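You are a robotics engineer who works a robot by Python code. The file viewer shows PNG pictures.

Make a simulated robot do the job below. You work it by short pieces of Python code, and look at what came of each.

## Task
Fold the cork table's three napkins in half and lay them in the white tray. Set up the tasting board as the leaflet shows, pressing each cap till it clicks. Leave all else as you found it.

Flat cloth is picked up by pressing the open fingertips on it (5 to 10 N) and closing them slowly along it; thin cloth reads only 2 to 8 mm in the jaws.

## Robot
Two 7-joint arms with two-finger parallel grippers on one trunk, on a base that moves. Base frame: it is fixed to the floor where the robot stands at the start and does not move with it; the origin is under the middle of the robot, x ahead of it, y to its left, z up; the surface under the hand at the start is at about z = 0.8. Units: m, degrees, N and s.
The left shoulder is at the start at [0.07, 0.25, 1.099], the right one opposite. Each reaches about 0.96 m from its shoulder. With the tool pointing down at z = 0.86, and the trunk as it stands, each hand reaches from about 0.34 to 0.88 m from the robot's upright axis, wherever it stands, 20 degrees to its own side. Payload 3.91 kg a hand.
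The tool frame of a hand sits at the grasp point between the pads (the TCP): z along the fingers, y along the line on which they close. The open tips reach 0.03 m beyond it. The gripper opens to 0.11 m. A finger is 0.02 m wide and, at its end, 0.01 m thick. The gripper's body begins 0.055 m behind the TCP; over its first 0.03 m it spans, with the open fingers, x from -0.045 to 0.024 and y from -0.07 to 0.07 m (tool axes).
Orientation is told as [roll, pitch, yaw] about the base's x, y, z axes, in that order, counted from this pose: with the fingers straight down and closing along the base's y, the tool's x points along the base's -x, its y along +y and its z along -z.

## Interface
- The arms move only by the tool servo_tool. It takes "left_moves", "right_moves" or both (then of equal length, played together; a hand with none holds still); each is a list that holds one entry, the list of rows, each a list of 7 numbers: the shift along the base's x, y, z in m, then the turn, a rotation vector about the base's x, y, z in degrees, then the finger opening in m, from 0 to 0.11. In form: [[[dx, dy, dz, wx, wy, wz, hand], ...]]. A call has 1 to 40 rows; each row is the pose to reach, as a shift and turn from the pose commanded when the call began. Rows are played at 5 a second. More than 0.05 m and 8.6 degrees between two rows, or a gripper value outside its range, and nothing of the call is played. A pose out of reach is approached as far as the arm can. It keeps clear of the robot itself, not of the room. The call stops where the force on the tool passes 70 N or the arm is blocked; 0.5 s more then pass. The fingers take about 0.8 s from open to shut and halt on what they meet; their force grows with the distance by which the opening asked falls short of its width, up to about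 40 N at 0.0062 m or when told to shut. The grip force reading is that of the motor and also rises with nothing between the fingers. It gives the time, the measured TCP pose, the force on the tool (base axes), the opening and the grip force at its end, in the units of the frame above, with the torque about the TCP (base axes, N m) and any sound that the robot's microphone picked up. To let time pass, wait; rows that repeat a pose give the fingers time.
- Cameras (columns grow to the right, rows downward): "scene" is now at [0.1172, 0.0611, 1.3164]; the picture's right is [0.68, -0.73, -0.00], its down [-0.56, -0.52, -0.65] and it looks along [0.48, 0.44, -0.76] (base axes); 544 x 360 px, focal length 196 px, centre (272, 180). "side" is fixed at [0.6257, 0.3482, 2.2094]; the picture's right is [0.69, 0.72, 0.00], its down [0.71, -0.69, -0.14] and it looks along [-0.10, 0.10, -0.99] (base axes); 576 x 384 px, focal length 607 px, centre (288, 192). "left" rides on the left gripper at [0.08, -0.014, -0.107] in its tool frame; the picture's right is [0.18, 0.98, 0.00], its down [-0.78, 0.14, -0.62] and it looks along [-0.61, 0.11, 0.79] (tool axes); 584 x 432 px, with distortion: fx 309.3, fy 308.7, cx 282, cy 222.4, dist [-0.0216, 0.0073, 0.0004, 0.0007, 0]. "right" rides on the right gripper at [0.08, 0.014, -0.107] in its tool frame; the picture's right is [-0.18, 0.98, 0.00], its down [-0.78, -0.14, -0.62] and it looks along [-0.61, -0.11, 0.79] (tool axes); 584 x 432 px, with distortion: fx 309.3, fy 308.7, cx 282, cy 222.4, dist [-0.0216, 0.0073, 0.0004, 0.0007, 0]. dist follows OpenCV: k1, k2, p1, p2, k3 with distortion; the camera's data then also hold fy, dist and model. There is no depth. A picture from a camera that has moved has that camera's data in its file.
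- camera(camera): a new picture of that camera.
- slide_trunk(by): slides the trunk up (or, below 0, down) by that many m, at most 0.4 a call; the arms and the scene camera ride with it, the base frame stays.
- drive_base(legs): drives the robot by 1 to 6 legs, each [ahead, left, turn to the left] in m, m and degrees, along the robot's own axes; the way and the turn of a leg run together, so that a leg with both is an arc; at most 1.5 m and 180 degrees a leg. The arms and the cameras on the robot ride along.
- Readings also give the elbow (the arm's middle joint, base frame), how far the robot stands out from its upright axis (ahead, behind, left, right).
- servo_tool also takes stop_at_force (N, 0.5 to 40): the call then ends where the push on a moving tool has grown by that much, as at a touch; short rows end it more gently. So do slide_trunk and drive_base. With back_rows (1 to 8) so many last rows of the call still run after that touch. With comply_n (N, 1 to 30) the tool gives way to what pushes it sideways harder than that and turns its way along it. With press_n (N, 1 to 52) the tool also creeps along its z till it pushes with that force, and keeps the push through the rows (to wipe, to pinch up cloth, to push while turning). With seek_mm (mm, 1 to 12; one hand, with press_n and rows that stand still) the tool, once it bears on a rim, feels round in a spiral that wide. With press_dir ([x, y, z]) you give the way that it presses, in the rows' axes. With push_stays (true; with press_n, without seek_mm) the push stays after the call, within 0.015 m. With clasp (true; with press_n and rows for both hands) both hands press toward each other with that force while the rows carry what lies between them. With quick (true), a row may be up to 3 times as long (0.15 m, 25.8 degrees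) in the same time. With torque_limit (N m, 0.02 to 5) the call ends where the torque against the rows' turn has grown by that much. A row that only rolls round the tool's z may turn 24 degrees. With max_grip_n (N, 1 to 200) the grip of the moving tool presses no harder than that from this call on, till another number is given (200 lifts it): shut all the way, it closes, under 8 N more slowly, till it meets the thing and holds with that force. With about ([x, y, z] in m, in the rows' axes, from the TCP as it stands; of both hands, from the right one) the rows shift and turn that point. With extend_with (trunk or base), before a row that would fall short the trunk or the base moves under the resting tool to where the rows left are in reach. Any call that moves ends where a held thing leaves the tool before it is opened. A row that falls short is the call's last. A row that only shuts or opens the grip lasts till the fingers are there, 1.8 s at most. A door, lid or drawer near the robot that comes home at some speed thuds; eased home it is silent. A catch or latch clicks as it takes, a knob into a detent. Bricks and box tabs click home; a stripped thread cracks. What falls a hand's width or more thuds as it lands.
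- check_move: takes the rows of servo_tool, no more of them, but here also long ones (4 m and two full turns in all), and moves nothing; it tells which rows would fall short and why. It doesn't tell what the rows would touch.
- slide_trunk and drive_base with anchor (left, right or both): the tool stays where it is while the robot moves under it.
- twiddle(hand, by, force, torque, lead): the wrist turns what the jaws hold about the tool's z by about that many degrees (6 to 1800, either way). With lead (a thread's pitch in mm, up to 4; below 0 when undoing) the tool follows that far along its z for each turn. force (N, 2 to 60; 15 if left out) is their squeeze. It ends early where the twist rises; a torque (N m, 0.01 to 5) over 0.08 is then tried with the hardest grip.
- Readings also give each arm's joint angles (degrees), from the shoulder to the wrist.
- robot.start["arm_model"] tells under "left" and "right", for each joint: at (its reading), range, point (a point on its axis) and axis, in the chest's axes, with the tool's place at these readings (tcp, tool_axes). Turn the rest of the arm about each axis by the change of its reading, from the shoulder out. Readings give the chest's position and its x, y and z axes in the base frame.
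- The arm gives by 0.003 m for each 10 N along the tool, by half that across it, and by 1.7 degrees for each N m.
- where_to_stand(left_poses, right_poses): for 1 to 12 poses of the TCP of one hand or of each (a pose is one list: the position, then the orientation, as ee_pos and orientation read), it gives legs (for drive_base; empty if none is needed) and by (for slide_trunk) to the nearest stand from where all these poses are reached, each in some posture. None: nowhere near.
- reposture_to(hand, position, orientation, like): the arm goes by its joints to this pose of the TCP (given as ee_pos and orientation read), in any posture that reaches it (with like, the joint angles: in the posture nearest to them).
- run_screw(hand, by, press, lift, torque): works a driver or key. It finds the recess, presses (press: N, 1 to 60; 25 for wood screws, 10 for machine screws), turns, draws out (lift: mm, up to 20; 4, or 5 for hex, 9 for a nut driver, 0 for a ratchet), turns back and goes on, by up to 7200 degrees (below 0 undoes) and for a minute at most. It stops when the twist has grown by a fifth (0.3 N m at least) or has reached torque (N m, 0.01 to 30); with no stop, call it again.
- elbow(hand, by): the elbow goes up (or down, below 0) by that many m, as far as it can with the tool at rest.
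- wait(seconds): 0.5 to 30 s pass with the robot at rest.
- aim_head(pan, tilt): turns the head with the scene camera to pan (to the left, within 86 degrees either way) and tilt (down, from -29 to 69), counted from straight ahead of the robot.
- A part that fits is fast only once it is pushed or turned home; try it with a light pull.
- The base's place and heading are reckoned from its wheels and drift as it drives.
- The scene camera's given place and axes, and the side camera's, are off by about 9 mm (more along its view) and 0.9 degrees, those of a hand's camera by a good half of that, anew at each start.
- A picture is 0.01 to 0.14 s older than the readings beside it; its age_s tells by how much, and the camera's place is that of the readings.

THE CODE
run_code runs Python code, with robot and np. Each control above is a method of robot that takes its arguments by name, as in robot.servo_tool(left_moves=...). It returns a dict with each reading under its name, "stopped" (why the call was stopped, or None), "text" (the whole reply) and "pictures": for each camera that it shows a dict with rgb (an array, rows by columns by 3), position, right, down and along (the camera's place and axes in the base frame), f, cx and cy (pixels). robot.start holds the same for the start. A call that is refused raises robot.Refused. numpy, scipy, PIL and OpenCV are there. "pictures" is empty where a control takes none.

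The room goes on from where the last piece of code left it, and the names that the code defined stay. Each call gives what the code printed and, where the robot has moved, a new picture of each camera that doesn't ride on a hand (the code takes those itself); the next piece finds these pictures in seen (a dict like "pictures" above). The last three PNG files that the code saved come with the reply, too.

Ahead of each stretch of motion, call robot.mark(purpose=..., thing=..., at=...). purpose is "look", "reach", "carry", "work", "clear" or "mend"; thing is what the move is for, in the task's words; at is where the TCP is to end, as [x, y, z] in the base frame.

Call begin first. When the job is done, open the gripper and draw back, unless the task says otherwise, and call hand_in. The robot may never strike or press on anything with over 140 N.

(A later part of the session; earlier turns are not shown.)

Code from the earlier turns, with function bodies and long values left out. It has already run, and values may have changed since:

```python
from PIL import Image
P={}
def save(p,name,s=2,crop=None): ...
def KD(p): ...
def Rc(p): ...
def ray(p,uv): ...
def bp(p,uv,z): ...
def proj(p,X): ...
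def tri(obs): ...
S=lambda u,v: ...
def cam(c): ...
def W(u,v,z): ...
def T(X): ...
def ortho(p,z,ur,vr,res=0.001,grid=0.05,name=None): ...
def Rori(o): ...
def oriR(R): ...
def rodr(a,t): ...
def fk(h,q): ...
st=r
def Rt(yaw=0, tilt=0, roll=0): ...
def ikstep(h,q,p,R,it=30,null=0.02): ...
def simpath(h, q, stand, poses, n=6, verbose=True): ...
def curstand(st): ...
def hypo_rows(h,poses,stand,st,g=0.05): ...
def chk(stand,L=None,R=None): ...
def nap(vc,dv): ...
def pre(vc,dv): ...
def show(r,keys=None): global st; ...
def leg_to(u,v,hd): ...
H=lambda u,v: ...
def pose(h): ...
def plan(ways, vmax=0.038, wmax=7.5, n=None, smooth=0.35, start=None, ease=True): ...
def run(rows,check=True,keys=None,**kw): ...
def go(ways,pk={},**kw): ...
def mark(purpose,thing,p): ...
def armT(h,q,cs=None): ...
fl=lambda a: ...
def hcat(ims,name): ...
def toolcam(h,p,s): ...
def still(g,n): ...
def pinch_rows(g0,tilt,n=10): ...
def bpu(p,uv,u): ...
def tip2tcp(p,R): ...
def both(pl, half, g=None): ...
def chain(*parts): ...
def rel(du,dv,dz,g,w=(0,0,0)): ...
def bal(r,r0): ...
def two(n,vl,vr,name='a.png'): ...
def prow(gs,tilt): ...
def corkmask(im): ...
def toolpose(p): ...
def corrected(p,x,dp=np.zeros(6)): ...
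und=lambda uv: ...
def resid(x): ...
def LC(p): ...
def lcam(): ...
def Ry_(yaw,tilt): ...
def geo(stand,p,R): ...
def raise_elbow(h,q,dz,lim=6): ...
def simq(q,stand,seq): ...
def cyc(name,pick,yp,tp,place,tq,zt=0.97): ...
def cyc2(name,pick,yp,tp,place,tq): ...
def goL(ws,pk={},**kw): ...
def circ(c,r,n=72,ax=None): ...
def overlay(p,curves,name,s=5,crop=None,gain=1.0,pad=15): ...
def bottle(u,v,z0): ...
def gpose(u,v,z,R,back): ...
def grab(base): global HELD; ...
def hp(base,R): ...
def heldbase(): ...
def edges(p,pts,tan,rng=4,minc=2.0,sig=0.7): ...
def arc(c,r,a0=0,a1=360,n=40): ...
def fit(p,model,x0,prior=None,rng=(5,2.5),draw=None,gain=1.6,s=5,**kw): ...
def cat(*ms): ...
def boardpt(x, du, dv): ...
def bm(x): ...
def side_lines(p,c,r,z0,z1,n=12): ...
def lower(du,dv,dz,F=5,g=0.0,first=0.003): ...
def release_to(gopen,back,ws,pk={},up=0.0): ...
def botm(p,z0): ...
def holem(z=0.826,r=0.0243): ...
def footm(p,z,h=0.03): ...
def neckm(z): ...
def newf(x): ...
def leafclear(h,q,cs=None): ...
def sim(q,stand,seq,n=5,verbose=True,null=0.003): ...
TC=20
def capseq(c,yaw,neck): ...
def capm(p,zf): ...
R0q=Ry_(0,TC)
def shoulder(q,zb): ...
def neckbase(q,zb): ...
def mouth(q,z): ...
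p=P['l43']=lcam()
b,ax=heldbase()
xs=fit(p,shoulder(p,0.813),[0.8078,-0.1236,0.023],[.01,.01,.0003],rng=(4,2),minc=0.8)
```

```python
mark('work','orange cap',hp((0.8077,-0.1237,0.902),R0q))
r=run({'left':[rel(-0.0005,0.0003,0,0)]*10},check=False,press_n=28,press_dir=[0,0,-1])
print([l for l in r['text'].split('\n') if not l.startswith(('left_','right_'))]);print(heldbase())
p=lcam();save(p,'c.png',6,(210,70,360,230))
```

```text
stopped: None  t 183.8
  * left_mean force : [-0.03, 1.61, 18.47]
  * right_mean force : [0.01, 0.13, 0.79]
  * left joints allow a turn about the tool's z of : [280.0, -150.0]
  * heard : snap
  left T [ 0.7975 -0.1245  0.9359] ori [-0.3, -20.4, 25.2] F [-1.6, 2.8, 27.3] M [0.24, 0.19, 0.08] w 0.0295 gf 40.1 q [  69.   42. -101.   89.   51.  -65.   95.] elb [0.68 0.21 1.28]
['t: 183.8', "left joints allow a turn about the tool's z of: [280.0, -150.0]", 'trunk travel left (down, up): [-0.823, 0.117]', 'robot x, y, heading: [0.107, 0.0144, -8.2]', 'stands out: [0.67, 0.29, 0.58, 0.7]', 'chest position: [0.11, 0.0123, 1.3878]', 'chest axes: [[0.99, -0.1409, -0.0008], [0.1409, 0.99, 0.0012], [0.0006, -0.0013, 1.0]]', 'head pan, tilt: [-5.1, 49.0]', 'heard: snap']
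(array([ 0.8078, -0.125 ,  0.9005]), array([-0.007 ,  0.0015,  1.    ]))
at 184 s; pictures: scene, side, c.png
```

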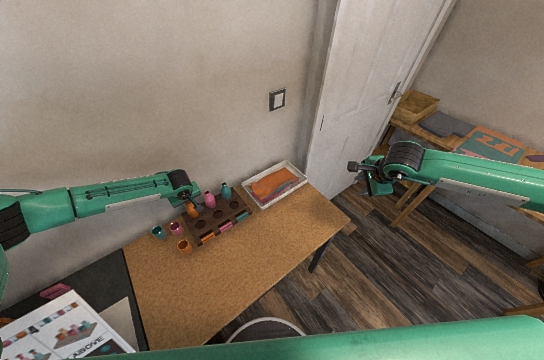

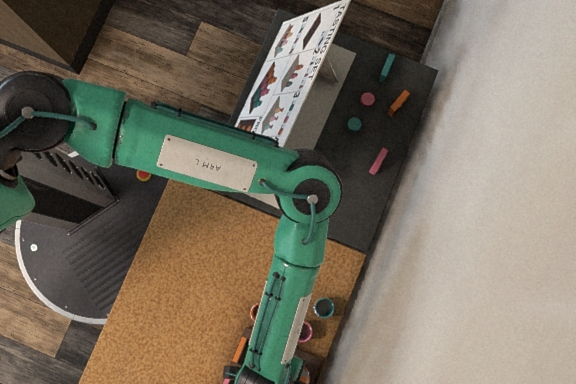

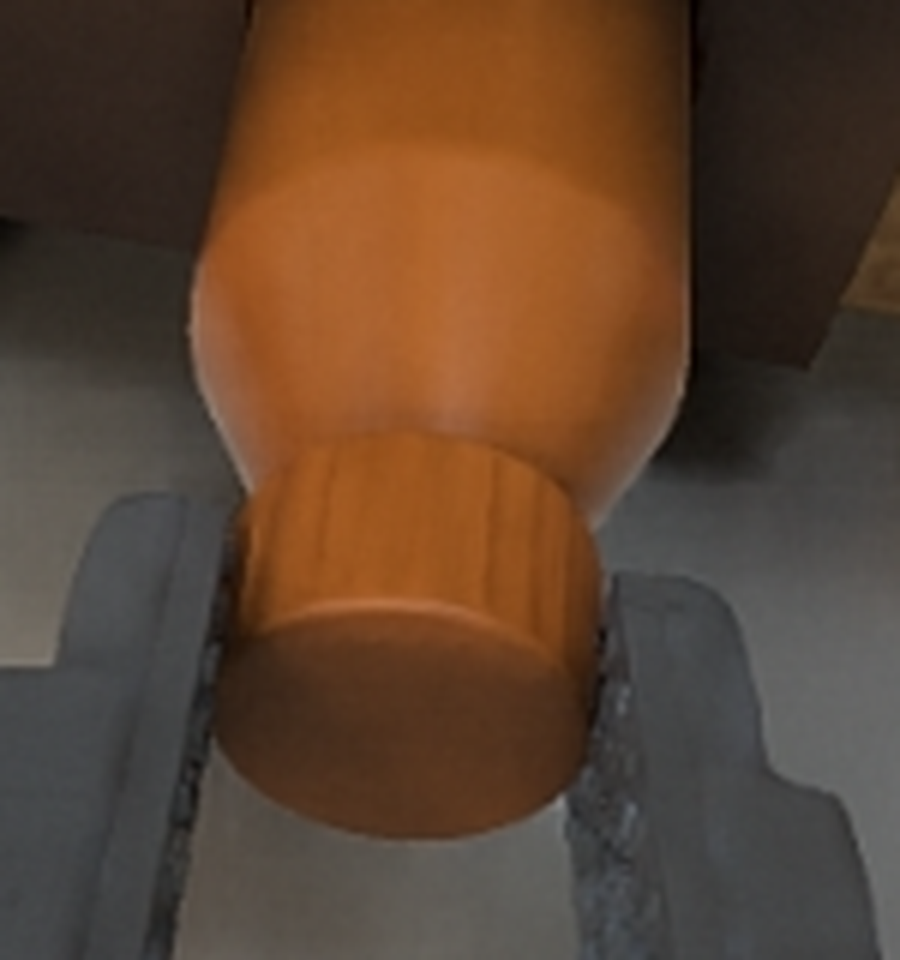

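```python
def now():
    global st
    r=robot.camera(camera='left')
    if 'left_ee_pos' in r: st=r;print('now',T(r['left_ee_pos']),r['left_wrist_force'])
    else: print(list(r))
    return LC(r['pictures']['left'])
p0_=now()
r=run({'left':[rel(0,0.0003,0.003,0),rel(0,0.0005,0.005,0)]},check=False)
print(heldbase()[0])
p=lcam()
hcat([Image.fromarray(q['rgb']).crop((210,0,360,230)).resize((600,920),Image.BICUBIC) for q in (p0_,p)],'a.png')
```

```text
['stopped', 'text', 'taken', 'pictures']
stopped: None  t 184.4
  * left joints allow a turn about the tool's z of : [280.0, -150.0]
  left T [ 0.7977 -0.1245  0.9359] ori [-0.3, -20.2, 25.2] F [-0.9, 1.7, 18.8] M [0.17, 0.13, 0.07] w 0.0295 gf 39.9 q [  69.   42. -101.   89.   51.  -65.   95.] elb [0.68 0.21 1.28]
[ 0.8079 -0.125   0.9004]
at 184 s; pictures: scene, side, a.png
```

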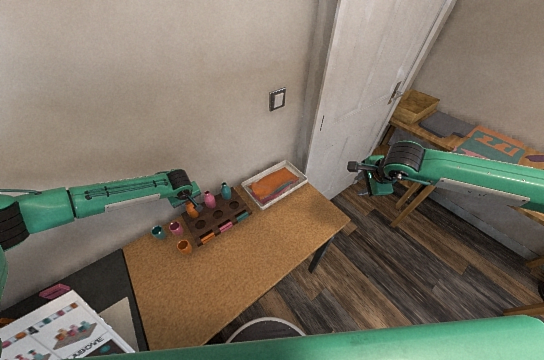

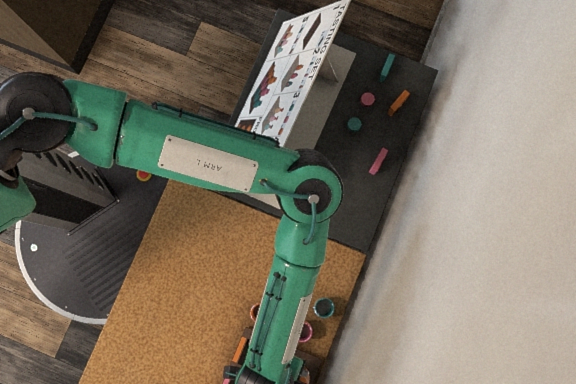

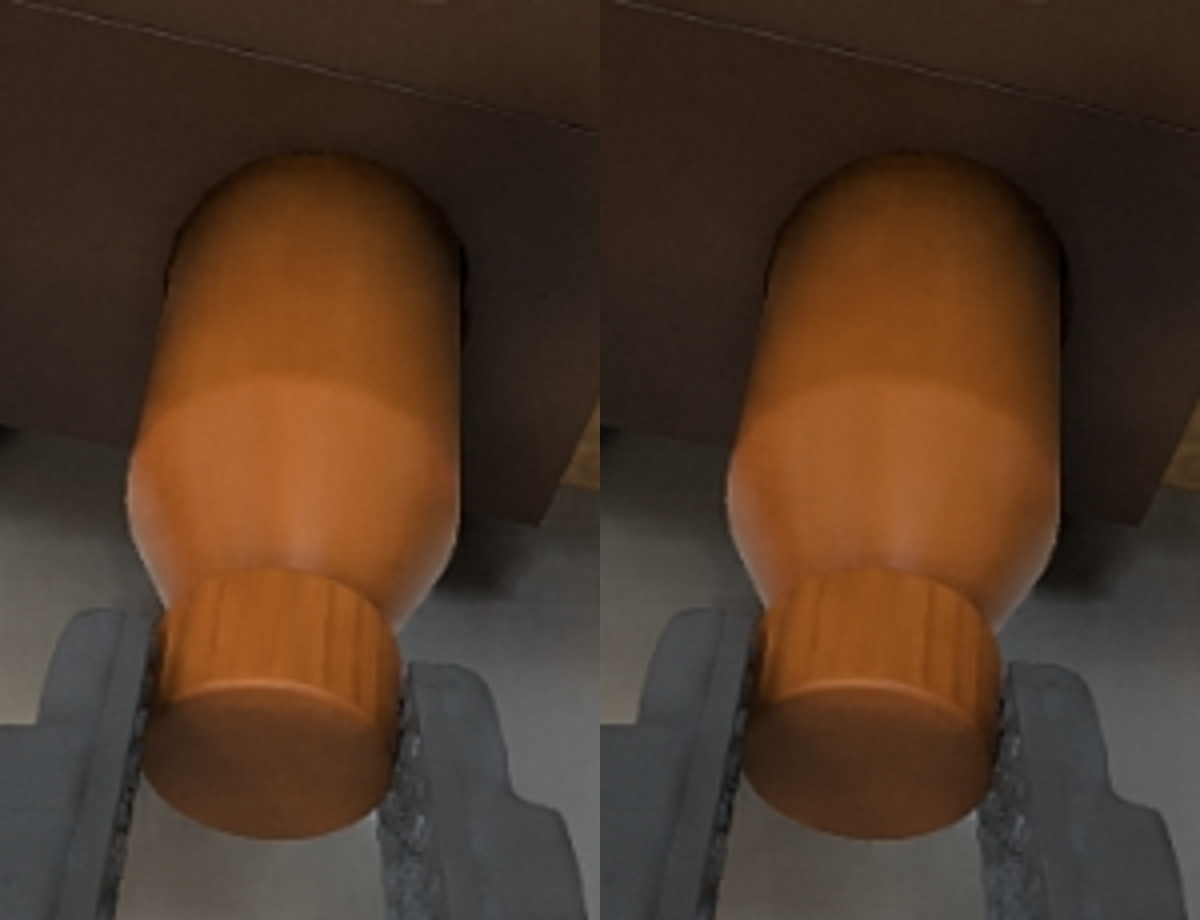

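```python
r=run({'left':[rel(0,0.0003,0.006,0),rel(0,0.0005,0.011,0),rel(0,0.0005,0.014,0)]},check=False)
print(heldbase()[0])
p=lcam()
hcat([Image.fromarray(q['rgb']).crop((210,0,360,230)).resize((600,920),Image.BICUBIC) for q in (p0_,p)],'a.png')
```

```text
stopped: None  t 185.3
  * left joints allow a turn about the tool's z of : [280.0, -150.0]
  left T [ 0.7971 -0.1224  0.9425] ori [-0.4, -19.9, 25.1] F [0.9, -0.3, 0.2] M [0.04, 0.09, 0.04] w 0.0295 gf 39.4 q [  70.   43. -101.   90.   52.  -65.   94.] elb [0.68 0.21 1.28]
[ 0.8071 -0.123   0.907 ]
at 185 s; pictures: scene, side, a.png
```

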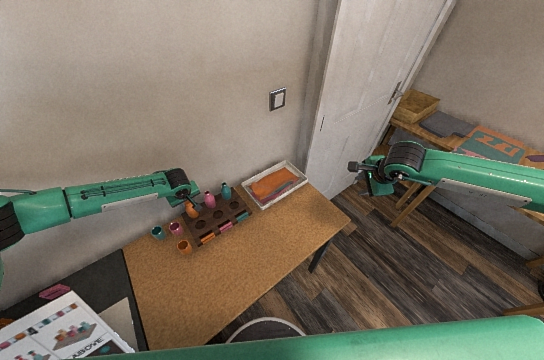

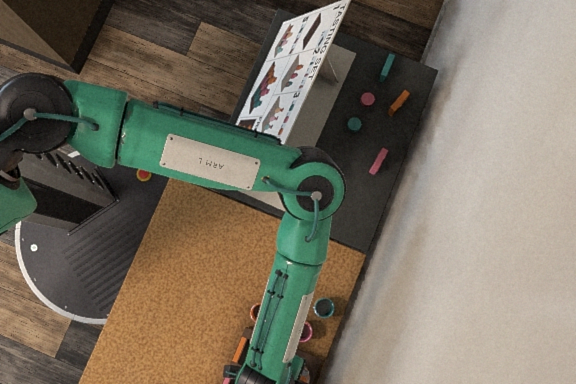

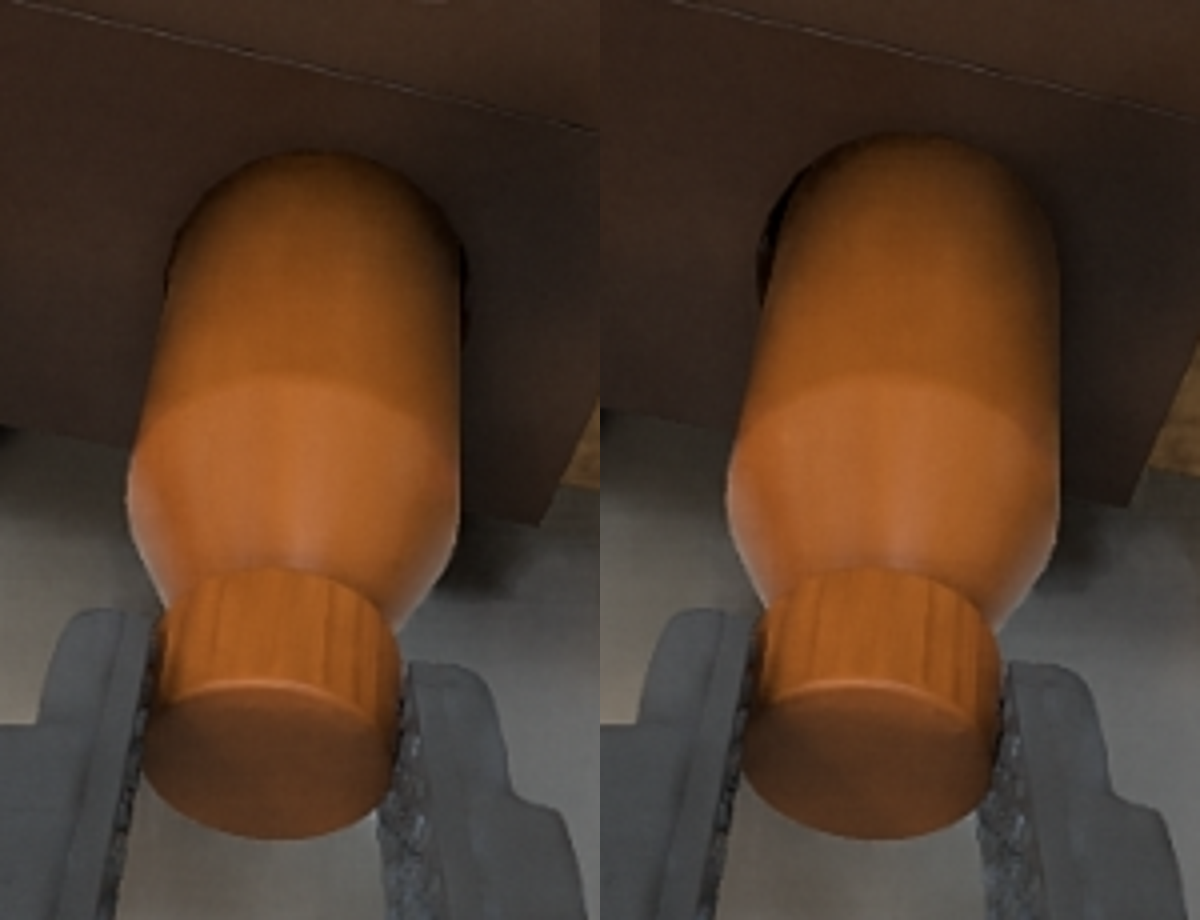

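```python
lower(0.0003,-0.0013,0.009,F=4,first=0.002)
assert heldbase()[0][2]<0.9022
Rk=Ry_(114,TC);g=gpose(0.709,0.458,0.8085,Rk,0.024)
ws=[((0.74,0.10,0.975),Ry_(62,TC),0.05),((0.735,0.30,0.93),Ry_(100,TC),0.05),(g-0.05*Rk[:,2],Rk,0.05)]
p0,Ra=pose('left')
sim(st['left_joint angles'],curstand(st),[('..',p0-0.04*Ra[:,2],Ra)]+[('..',w[0],w[1]) for w in ws]+[('grasp',g,Rk)]);
```

```text
stopped: stopped in row 3 (left hand): the force on the tool changed by as much as was asked; the commanded pose now lies on the row's line, as far along as the tool got  t 186.7
  * left joints allow a turn about the tool's z of : [280.0, -150.0]
  * stopped in row 3 (left hand) : the force on the tool changed by as much as was asked; the commanded pose now lies on the row's line, as far along as the tool got
  left T [ 0.7979 -0.1244  0.9364] ori [-0.4, -19.8, 25.1] F [0.7, -0.6, 0.7] M [0.03, 0.15, 0.04] w 0.0295 gf 39.5 q [  69.   43. -101.   90.   52.  -65.   94.] elb [0.68 0.21 1.27]
  held base [ 0.8078 -0.125   0.9009]
  ..      err 0.000 [  71.   44. -100.   93.   53.  -69.   94.] elb [0.67 0.22 1.29] clear [0.157 0.155 0.306 0.299 0.039]
  ..      err 0.000 [ 64.  67. -95. 107.  57. -81. 143.] elb [0.62 0.36 1.31] clear [0.166 0.115 0.135 0.112 0.042]
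  ..      err 0.000 [ 55.  82. -96.  97.  69. -69. 156.] elb [0.55 0.44 1.35] clear [0.182 0.085 0.089 0.077 0.045]
  ..      err 0.000 [  47.   85. -101.   82.   80.  -54.  152.] elb [0.54 0.46 1.35] clear [0.219 0.054 0.093 0.092 0.047]
  grasp   err 0.000 [  43.   80. -102.   75.   82.  -48.  150.] elb [0.55 0.44 1.32] clear [0.193 0.03  0.093 0.109 0.05 ]
at 187 s; pictures: scene, side
```

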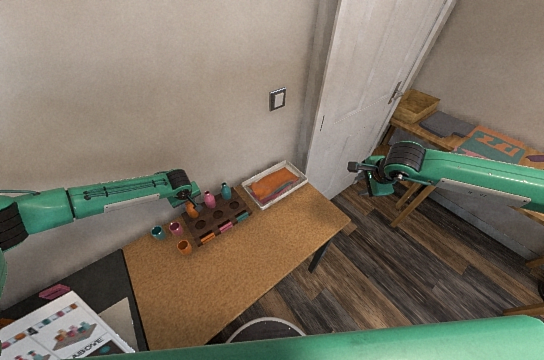

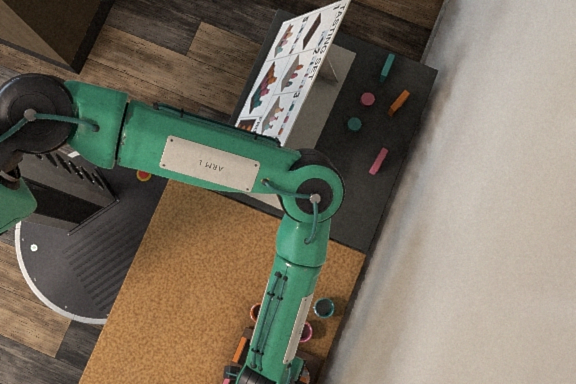

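```python
Rk=Ry_(118,TC);g=gpose(0.709,0.458,0.8085,Rk,0.024)
mark('reach','teal cap',g)
ws=[((0.74,0.10,0.975),Ry_(62,TC),0.05),((0.735,0.30,0.93),Ry_(102,TC),0.05),(g-0.05*Rk[:,2],Rk,0.05)]
release_to(0.046,0.04,ws,pk=dict(vmax=0.038,wmax=7.8))
p=P['l44']=lcam();save(p,'b.png')
def capfind(p,uv=None,c=None,zf=0.7976,draw='a.png'):
    def m(x):
        o=T(p['position']);a=np.degrees(np.arctan2(o[1]-x[1],o[0]-x[0]))
        return cat(arc((x[0],x[1],zf+0.017),x[2]),arc((x[0],x[1],zf),x[2],a-65,a+65,20))
    return fit(p,m,[c[0],c[1],0.0158],[.01,.01,.0005],rng=(8,4,2),draw=draw,s=8,gain=2,minc=1.0)
xc=capfind(p,c=(0.709,0.458))
```

```text
stopped: None  t 192.2
  * left joints allow a turn about the tool's z of : [320.0, -10.0]
  left T [0.7207 0.4355 0.8773] ori [0.5, -20.1, 141.7] F [-0.4, 1.2, -0.6] M [-0.14, -0.02, 0.04] w 0.0485 gf 0.0 q [ 46.  85. -99.  82.  82. -55. 154.] elb [0.54 0.46 1.35]
  leaflet clearance [0.224 0.055 0.092 0.103 0.046]
  fit [0.7077 0.4538 0.0156] n 58 / 60 mad px 0.17
at 192 s; pictures: scene, side, b.png, a.png
```

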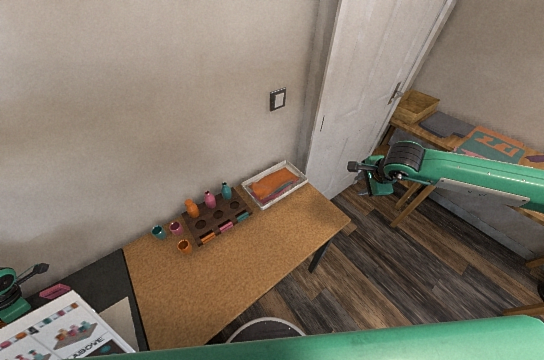

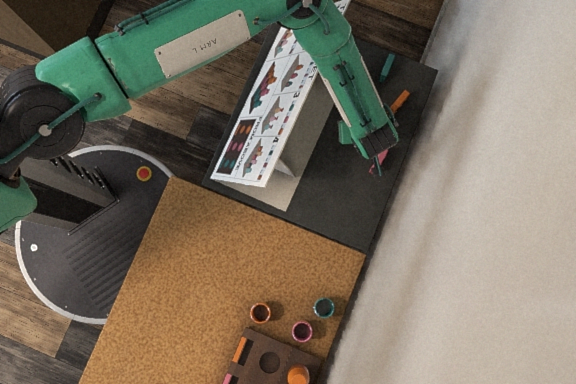

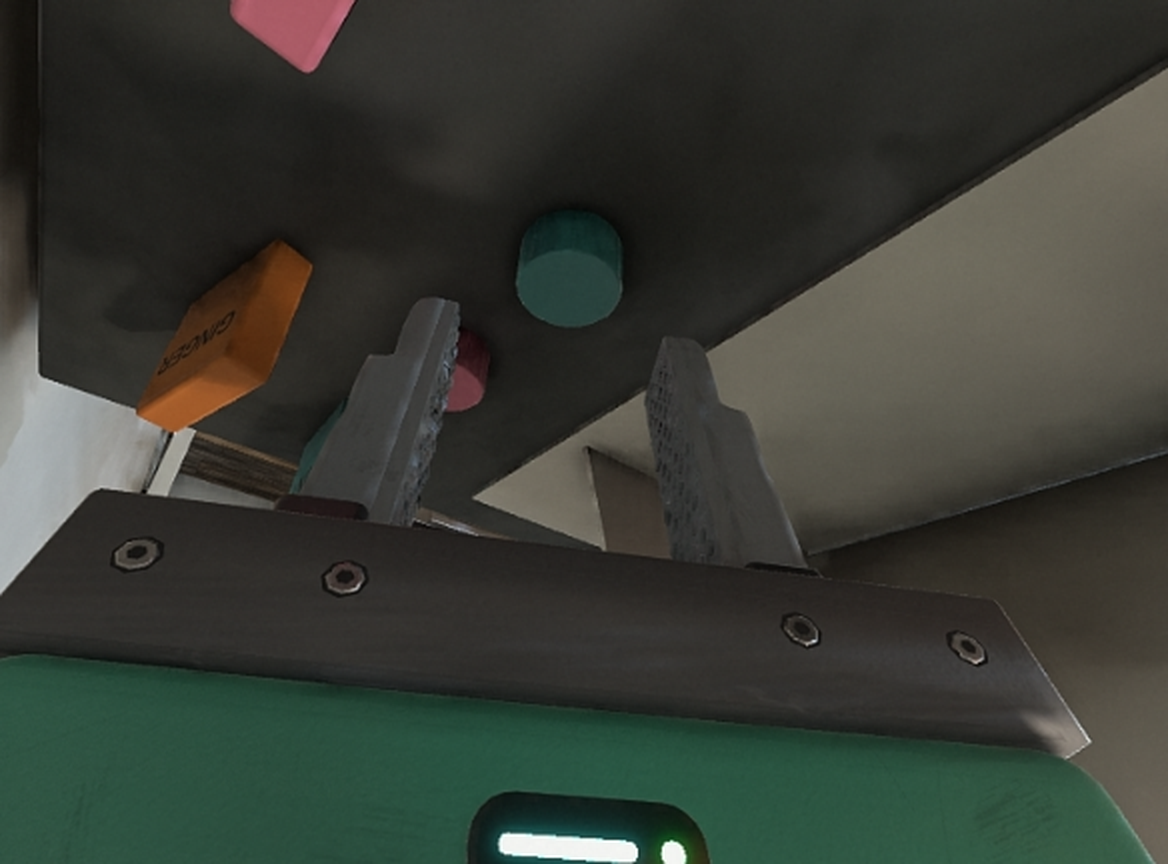

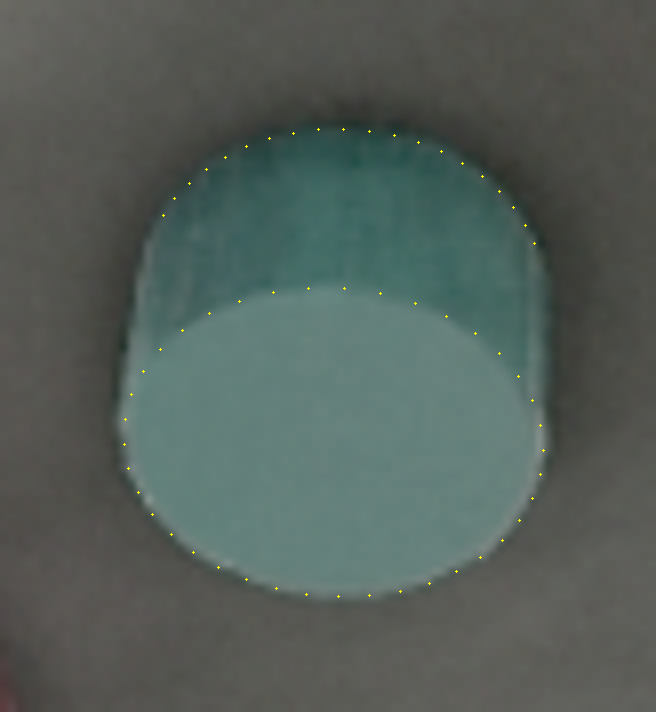

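```python
def take_cap(p,xc,Rk):
    g=gpose(xc[0],xc[1],0.8083,Rk,0.024)
    goL([(g,Rk,0.044)],pk=dict(vmax=0.02))
    p2=lcam();x2=capfind(p2,c=xc,draw=None)
    X,e=tri([(p,proj(p,W(xc[0],xc[1],0.8146))[0]),(p2,proj(p2,W(x2[0],x2[1],0.8146))[0])]);X=T(X);print('top',X,e)
    run({'left':still(0.0,1)},check=False)
    assert 0.027<st['left_grip_width']<0.033
    p3=lcam();zf=X[2]-0.0168
    x3=fit(p3,capm(p3,zf),[X[0],X[1],0.0158],[.01,.01,.0005],rng=(5,2),draw='a.png',s=8,gain=2,minc=1.0)
    grab((x3[0],x3[1],zf))
take_cap(p,xc,Rk)
nk=(0.8070,-0.2938)
ws=[(hp((0.722,0.43,0.865),Rk),Rk),(hp((0.735,0.27,0.905),Ry_(100,TC)),Ry_(100,TC)),(hp((0.74,0.07,0.945),Ry_(58,TC)),Ry_(58,TC)),(hp((0.78,-0.24,0.955),Ry_(5,TC)),Ry_(5,TC)),(hp((nk[0],nk[1],0.926),R0q),R0q)]
mark('carry','teal cap',hp((nk[0],nk[1],0.90),R0q))
goL(ws,pk=dict(vmax=0.037))
p=P['l45']=lcam();b,ax=heldbase();print(b,ax)
xs=fit(p,shoulder(p,0.813),[nk[0],nk[1],0.023],[.01,.01,.0003],rng=(5,2),minc=0.8,draw='');i1=fit.im
xm=fit(p,mouth(p,0.9152),xs[:2],[.01,.01],rng=(3,2),draw='',s=10);i2=fit.im
xc=fit(p,capm(p,b[2]),[b[0],b[1],0.016],[.01,.01,.0003],rng=(3,2),draw='',s=7)
hcat([i1,i2,fit.im],'b.png');save(p,'c.png')
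```

```text
stopped: None  t 193.3
  * left joints allow a turn about the tool's z of : [320.0, -10.0]
  left T [0.7108 0.4469 0.8316] ori [-0.1, -19.9, 141.9] F [-0.7, 0.7, -0.7] M [-0.08, -0.06, 0.01] w 0.0445 gf 0.0 q [  42.   81. -101.   76.   83.  -48.  154.] elb [0.55 0.45 1.32]
  leaflet clearance [0.197 0.029 0.092 0.117 0.056]
  fit [0.7078 0.4535 0.0157] n 58 / 60 mad px 0.16
top [0.7071 0.4547 0.8135] [0.0, 0.0]
stopped: None  t 193.9
  * left_mean force : [-0.56, 0.88, -0.67]
  * right_mean force : [0.15, 0.22, 0.46]
  * left joints allow a turn about the tool's z of : [320.0, -10.0]
  left T [0.7113 0.4467 0.8315] ori [0.0, -19.9, 141.9] F [-0.4, 1.1, -0.6] M [-0.14, -0.03, 0.03] w 0.0297 gf 40.2 q [  42.   81. -101.   76.   83.  -48.  154.] elb [0.55 0.45 1.32]
  fit [0.7084 0.4536 0.0159] n 40 / 40 mad px 0.13
held at (array([ 0.0048, -0.0007,  0.0352]), array([-0.3404, -0.    , -0.9403]))
stopped: None  t 199.8
  * left joints allow a turn about the tool's z of : [270.0, -130.0]
  left T [ 0.7999 -0.2932  0.961 ] ori [-0.4, -20.2, 24.4] F [0.6, -0.6, 1.3] M [0.05, 0.14, 0.04] w 0.0297 gf 39.6 q [ 72.  21. -97.  68.  57. -70.  91.] elb [0.67 0.06 1.27]
  leaflet clearance [0.188 0.204 0.466 0.453 0.036]
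[ 0.8075 -0.2941  0.9263] [-0.0053  0.0065  1.    ]
  fit [ 0.8086 -0.2932  0.0232] n 41 / 44 mad px 0.29
  fit [ 0.8086 -0.2937] n 32 / 36 mad px 0.17
  fit [ 0.8071 -0.2933  0.0156] n 40 / 40 mad px 0.18
at 200 s; pictures: scene, side, a.png, b.png, c.png
```

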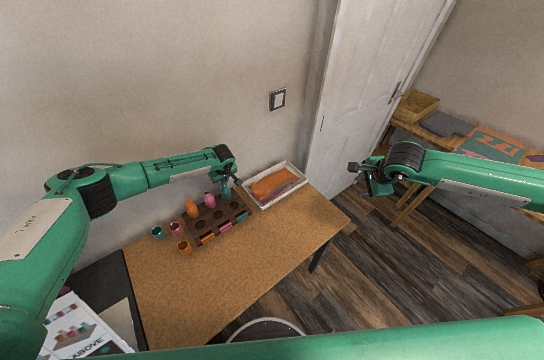

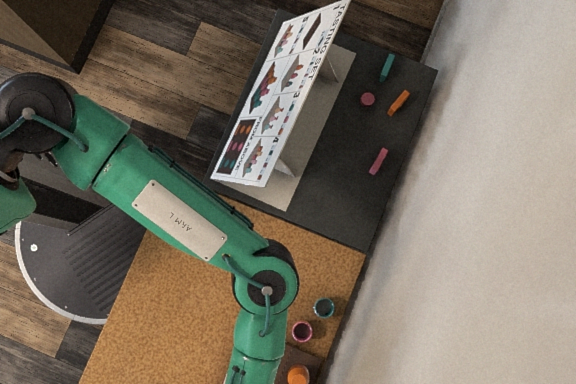

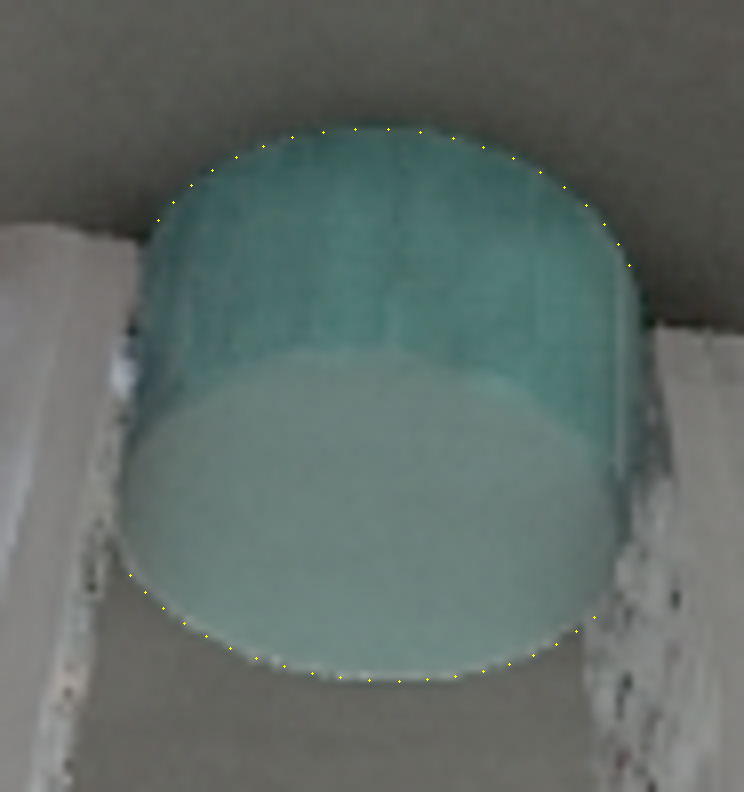

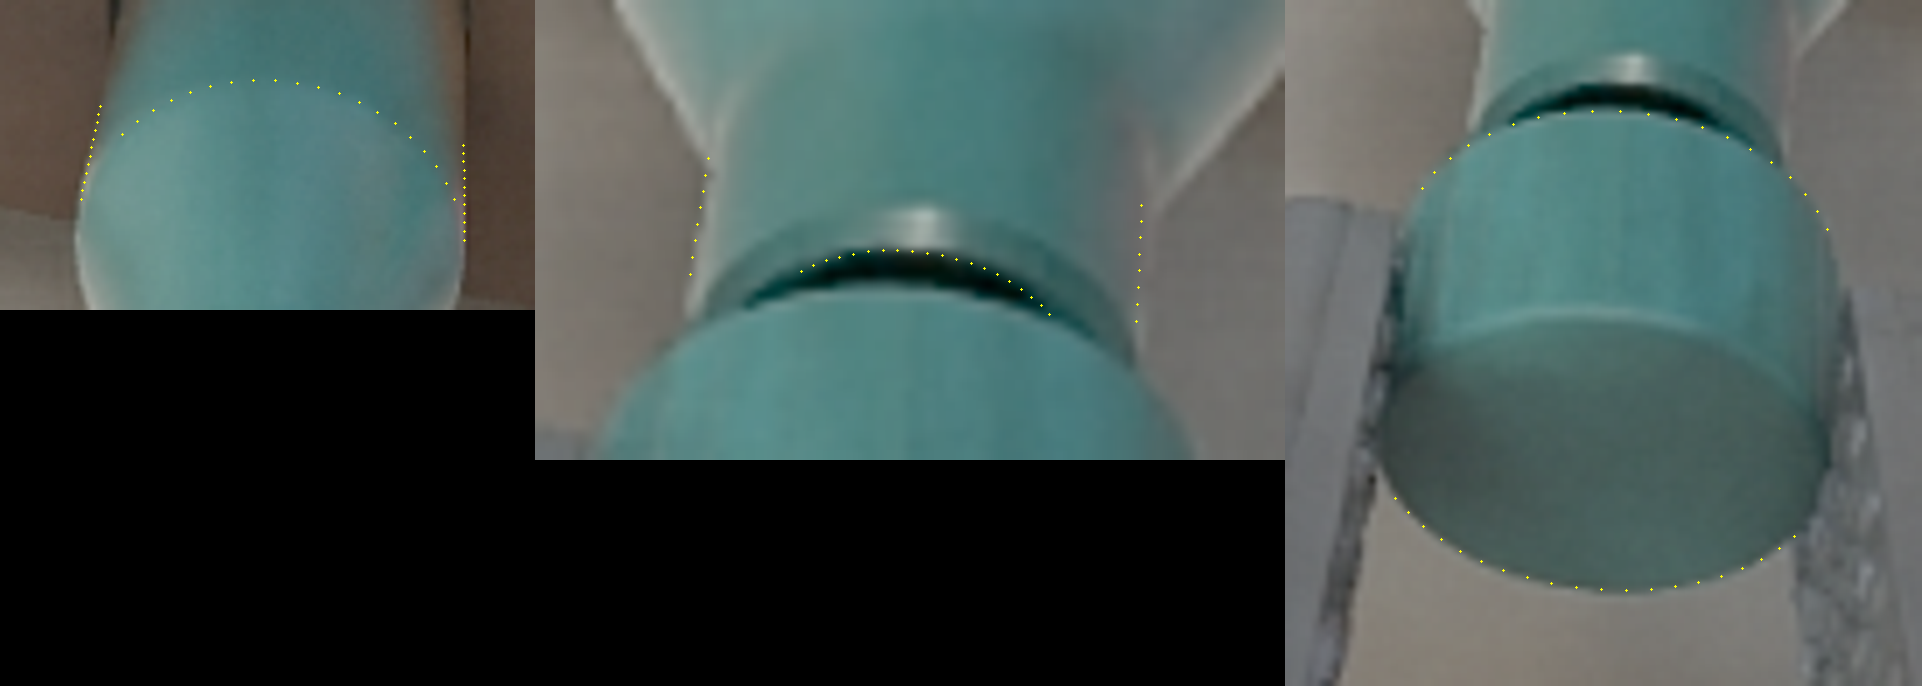

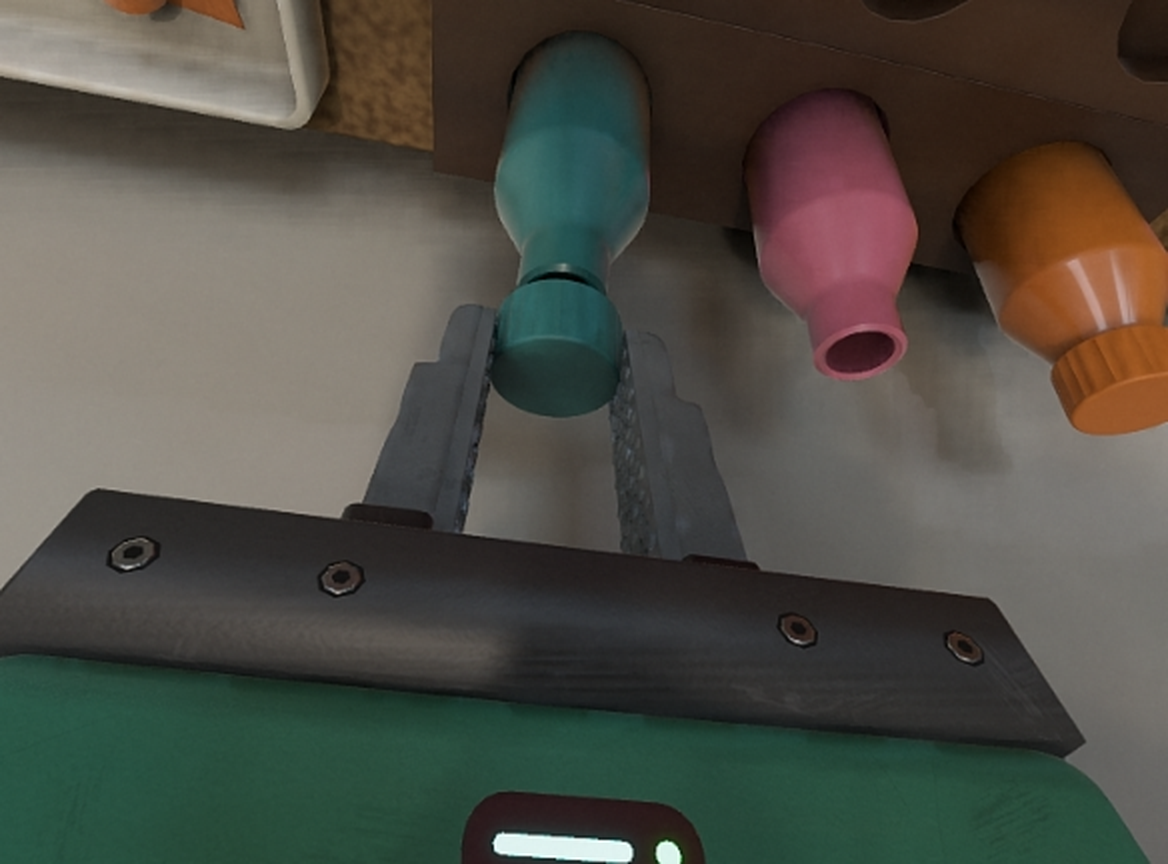

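```python
print(pose('left'), T(pose('left')[0]), heldbase())
```

```text
(array([ 0.7999, -0.2932,  0.961 ]), array([[-0.9385, -0.0046,  0.3453],
       [-0.0066,  1.    , -0.0046],
       [-0.3453, -0.0066, -0.9385]])) [ 0.6115 -0.5932  0.961 ] (array([ 0.8075, -0.2941,  0.9263]), array([-0.0053,  0.0065,  1.    ]))
at 200 s; pictures: none, as the robot has not moved
```

```python
run({'left':[rel(0.0005,-0.00015,-0.005,0),rel(0.0009,-0.0003,-0.0093,0)]},check=False)
p=lcam()
hb=heldbase()[0];print(hb)
xs=fit(p,shoulder(p,0.813),[0.8086,-0.2936,0.02],[.01,.01,.002],rng=(5,2.5),draw='a.png',s=6,gain=2)
xc=fit(p,capm(p,hb[2]),[hb[0],hb[1],0.0158],[.01,.01,.0005],rng=(5,2),draw='b.png',s=6,gain=2,minc=1.0)
save(p,'c.png',2)
```

```text
stopped: None  t 200.5
  * left joints allow a turn about the tool's z of : [270.0, -90.0]
  left T [ 0.8011 -0.2931  0.9515] ori [-0.3, -20.3, 24.4] F [0.6, -0.4, 1.2] M [0.01, 0.13, 0.04] w 0.0297 gf 39.5 q [ 71.  20. -97.  67.  56. -69.  90.] elb [0.67 0.05 1.26]
[ 0.8088 -0.2939  0.9168]
  fit [ 0.8094 -0.2938  0.0226] n 20 / 44 mad px 0.34
  fit [ 0.8084 -0.2931  0.0156] n 39 / 40 mad px 0.11
at 201 s; pictures: scene, side, a.png, b.png, c.png
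```

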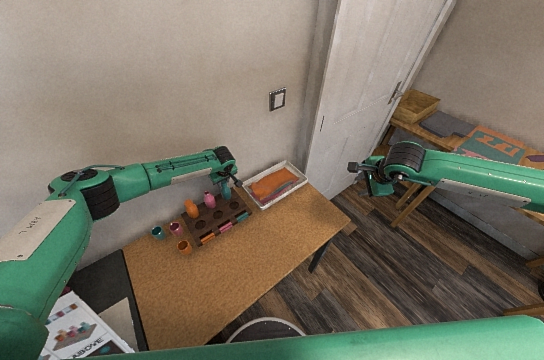

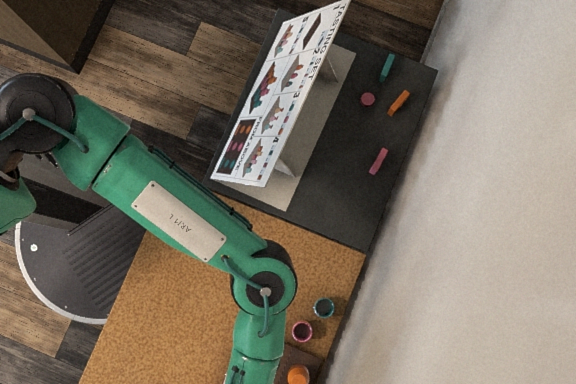

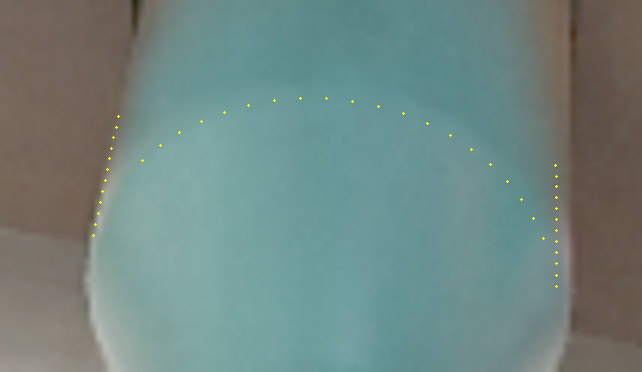

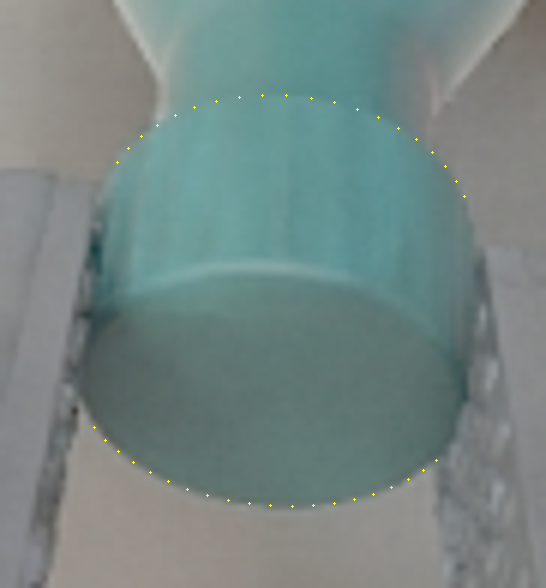

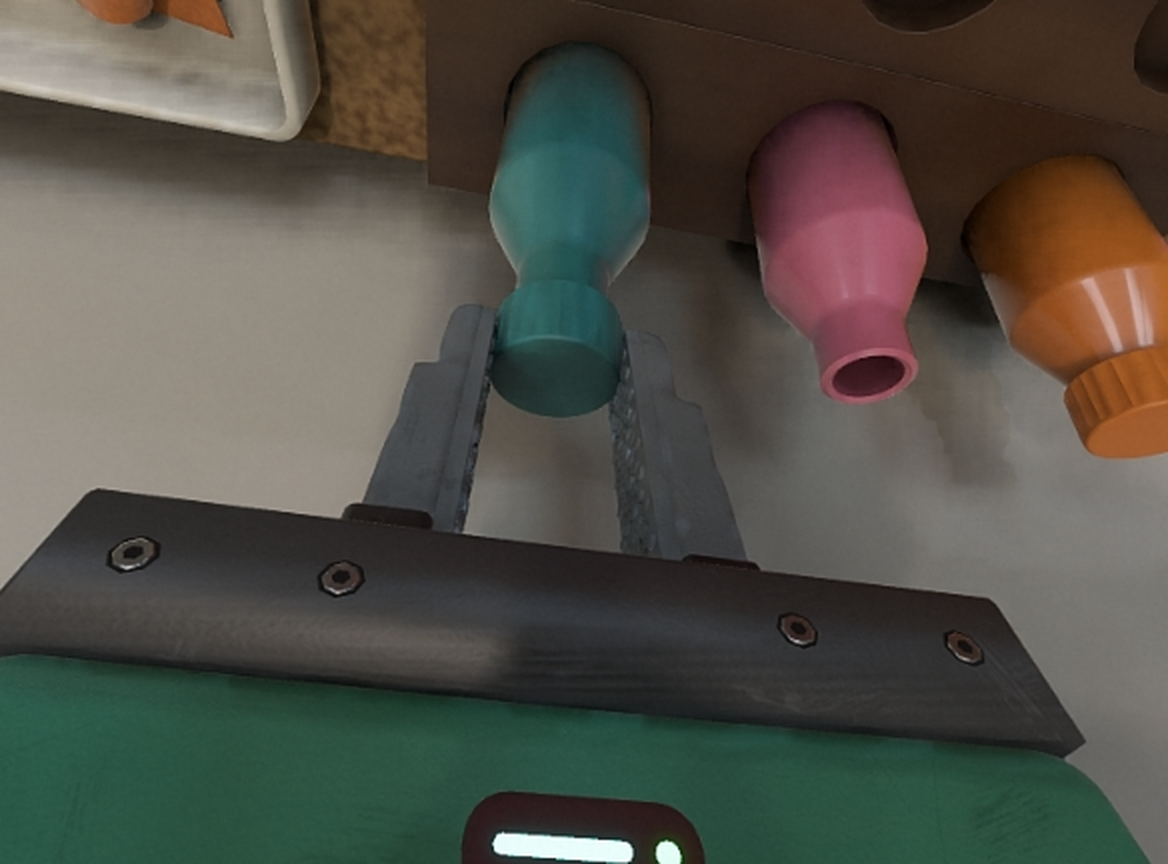

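```python
mark('work','teal cap',(0.8012,-0.2936,0.935))
r=run({'left':[rel(0.0003,-0.0005,0,0)]*10},check=False,press_n=28,press_dir=[0,0,-1])
print(r['text'][:600]);print(heldbase())
p=lcam();save(p,'c.png',2)
```

```text
stopped: None  t 202.7
  * left_mean force : [-1.6, 1.57, 18.92]
  * right_mean force : [0.07, -0.15, 0.51]
  * left joints allow a turn about the tool's z of : [270.0, -90.0]
  * heard : snap
  left T [ 0.8004 -0.2942  0.9361] ori [-0.3, -20.6, 24.5] F [-3.2, 2.4, 27.7] M [0.2, 0.25, 0.08] w 0.0297 gf 40.1 q [ 69.  19. -97.  64.  55. -67.  90.] elb [0.66 0.04 1.25]
t: 202.7
left_ee_pos: [0.8509, 0.0568, 0.9361]
left_orientation: [-0.3, -20.6, 24.5]
left_wrist_force: [-3.2, 2.4, 27.7]
left_mean force: [-1.6, 1.57, 18.92]
left_moment: [0.2, 0.25, 0.08]
left_grip_width: 0.0297
left_grip_force: 40.1
left_joint angles: [69.1, 18.7, -96.9, 63.9, 55.3, -67.3, 89.5]
left_elbow: [0.584, 0.3091, 1.2491]
right_ee_pos: [0.586, -0.4019, 1.1211]
right_orientation: [23.9, 0.0, -97.2]
right_wrist_force: [0.0, 0.0, 0.4]
right_mean force: [0.07, -0.15, 0.51]
right_moment: [0.0, 0.03, 0.0]
right_grip_width: 0.041
right_grip_force: 0.1
right_joint angles: [82.6, 70.9, -97.2
(array([ 0.8083, -0.295 ,  0.9014]), array([-0.0123,  0.0048,  0.9999]))
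at 203 s; pictures: scene, side, c.png
```

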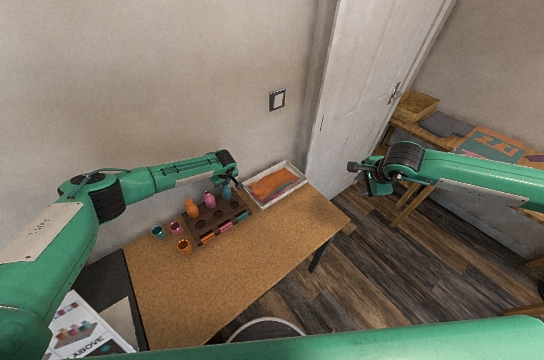

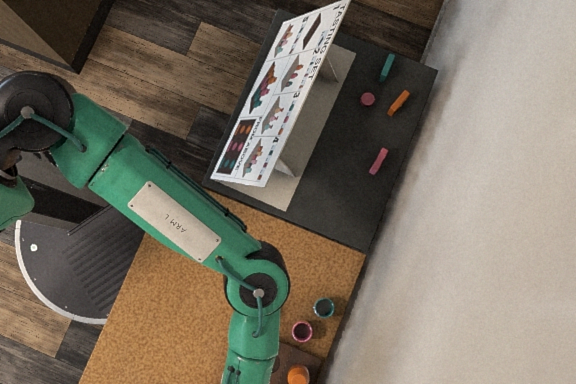

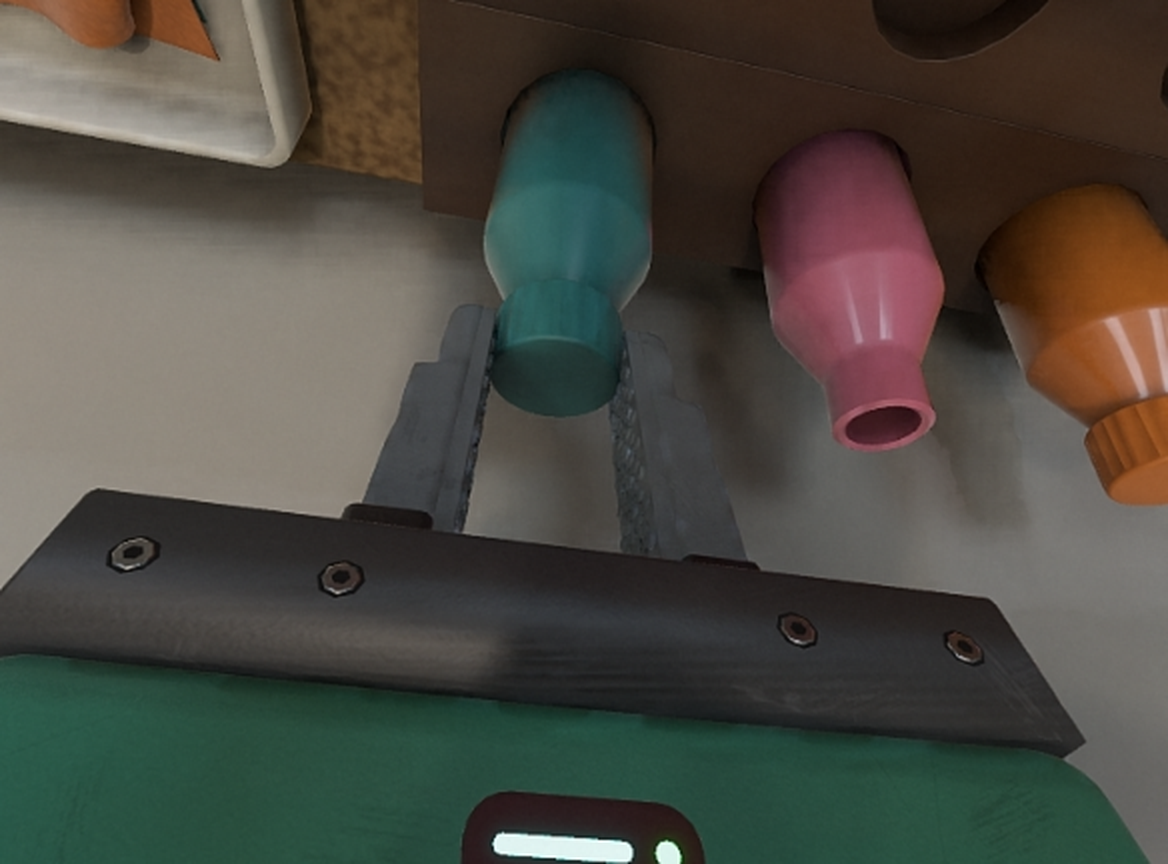

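```python
r=run({'left':[rel(0,-0.0003,0.008,0),rel(0,-0.0006,0.0165,0)]},check=False)
print(heldbase())
p=lcam();save(p,'c.png',2)
```

```text
stopped: None  t 203.7
  * left joints allow a turn about the tool's z of : [270.0, -90.0]
  left T [ 0.8008 -0.2941  0.9395] ori [-0.4, -20.2, 24.4] F [0.6, -0.5, 0.3] M [0.03, 0.14, 0.04] w 0.0297 gf 40.3 q [ 69.  19. -96.  65.  55. -68.  90.] elb [0.66 0.05 1.25]
(array([ 0.8085, -0.2949,  0.9048]), array([-0.0053,  0.0065,  1.    ]))
at 204 s; pictures: scene, side, c.png
```

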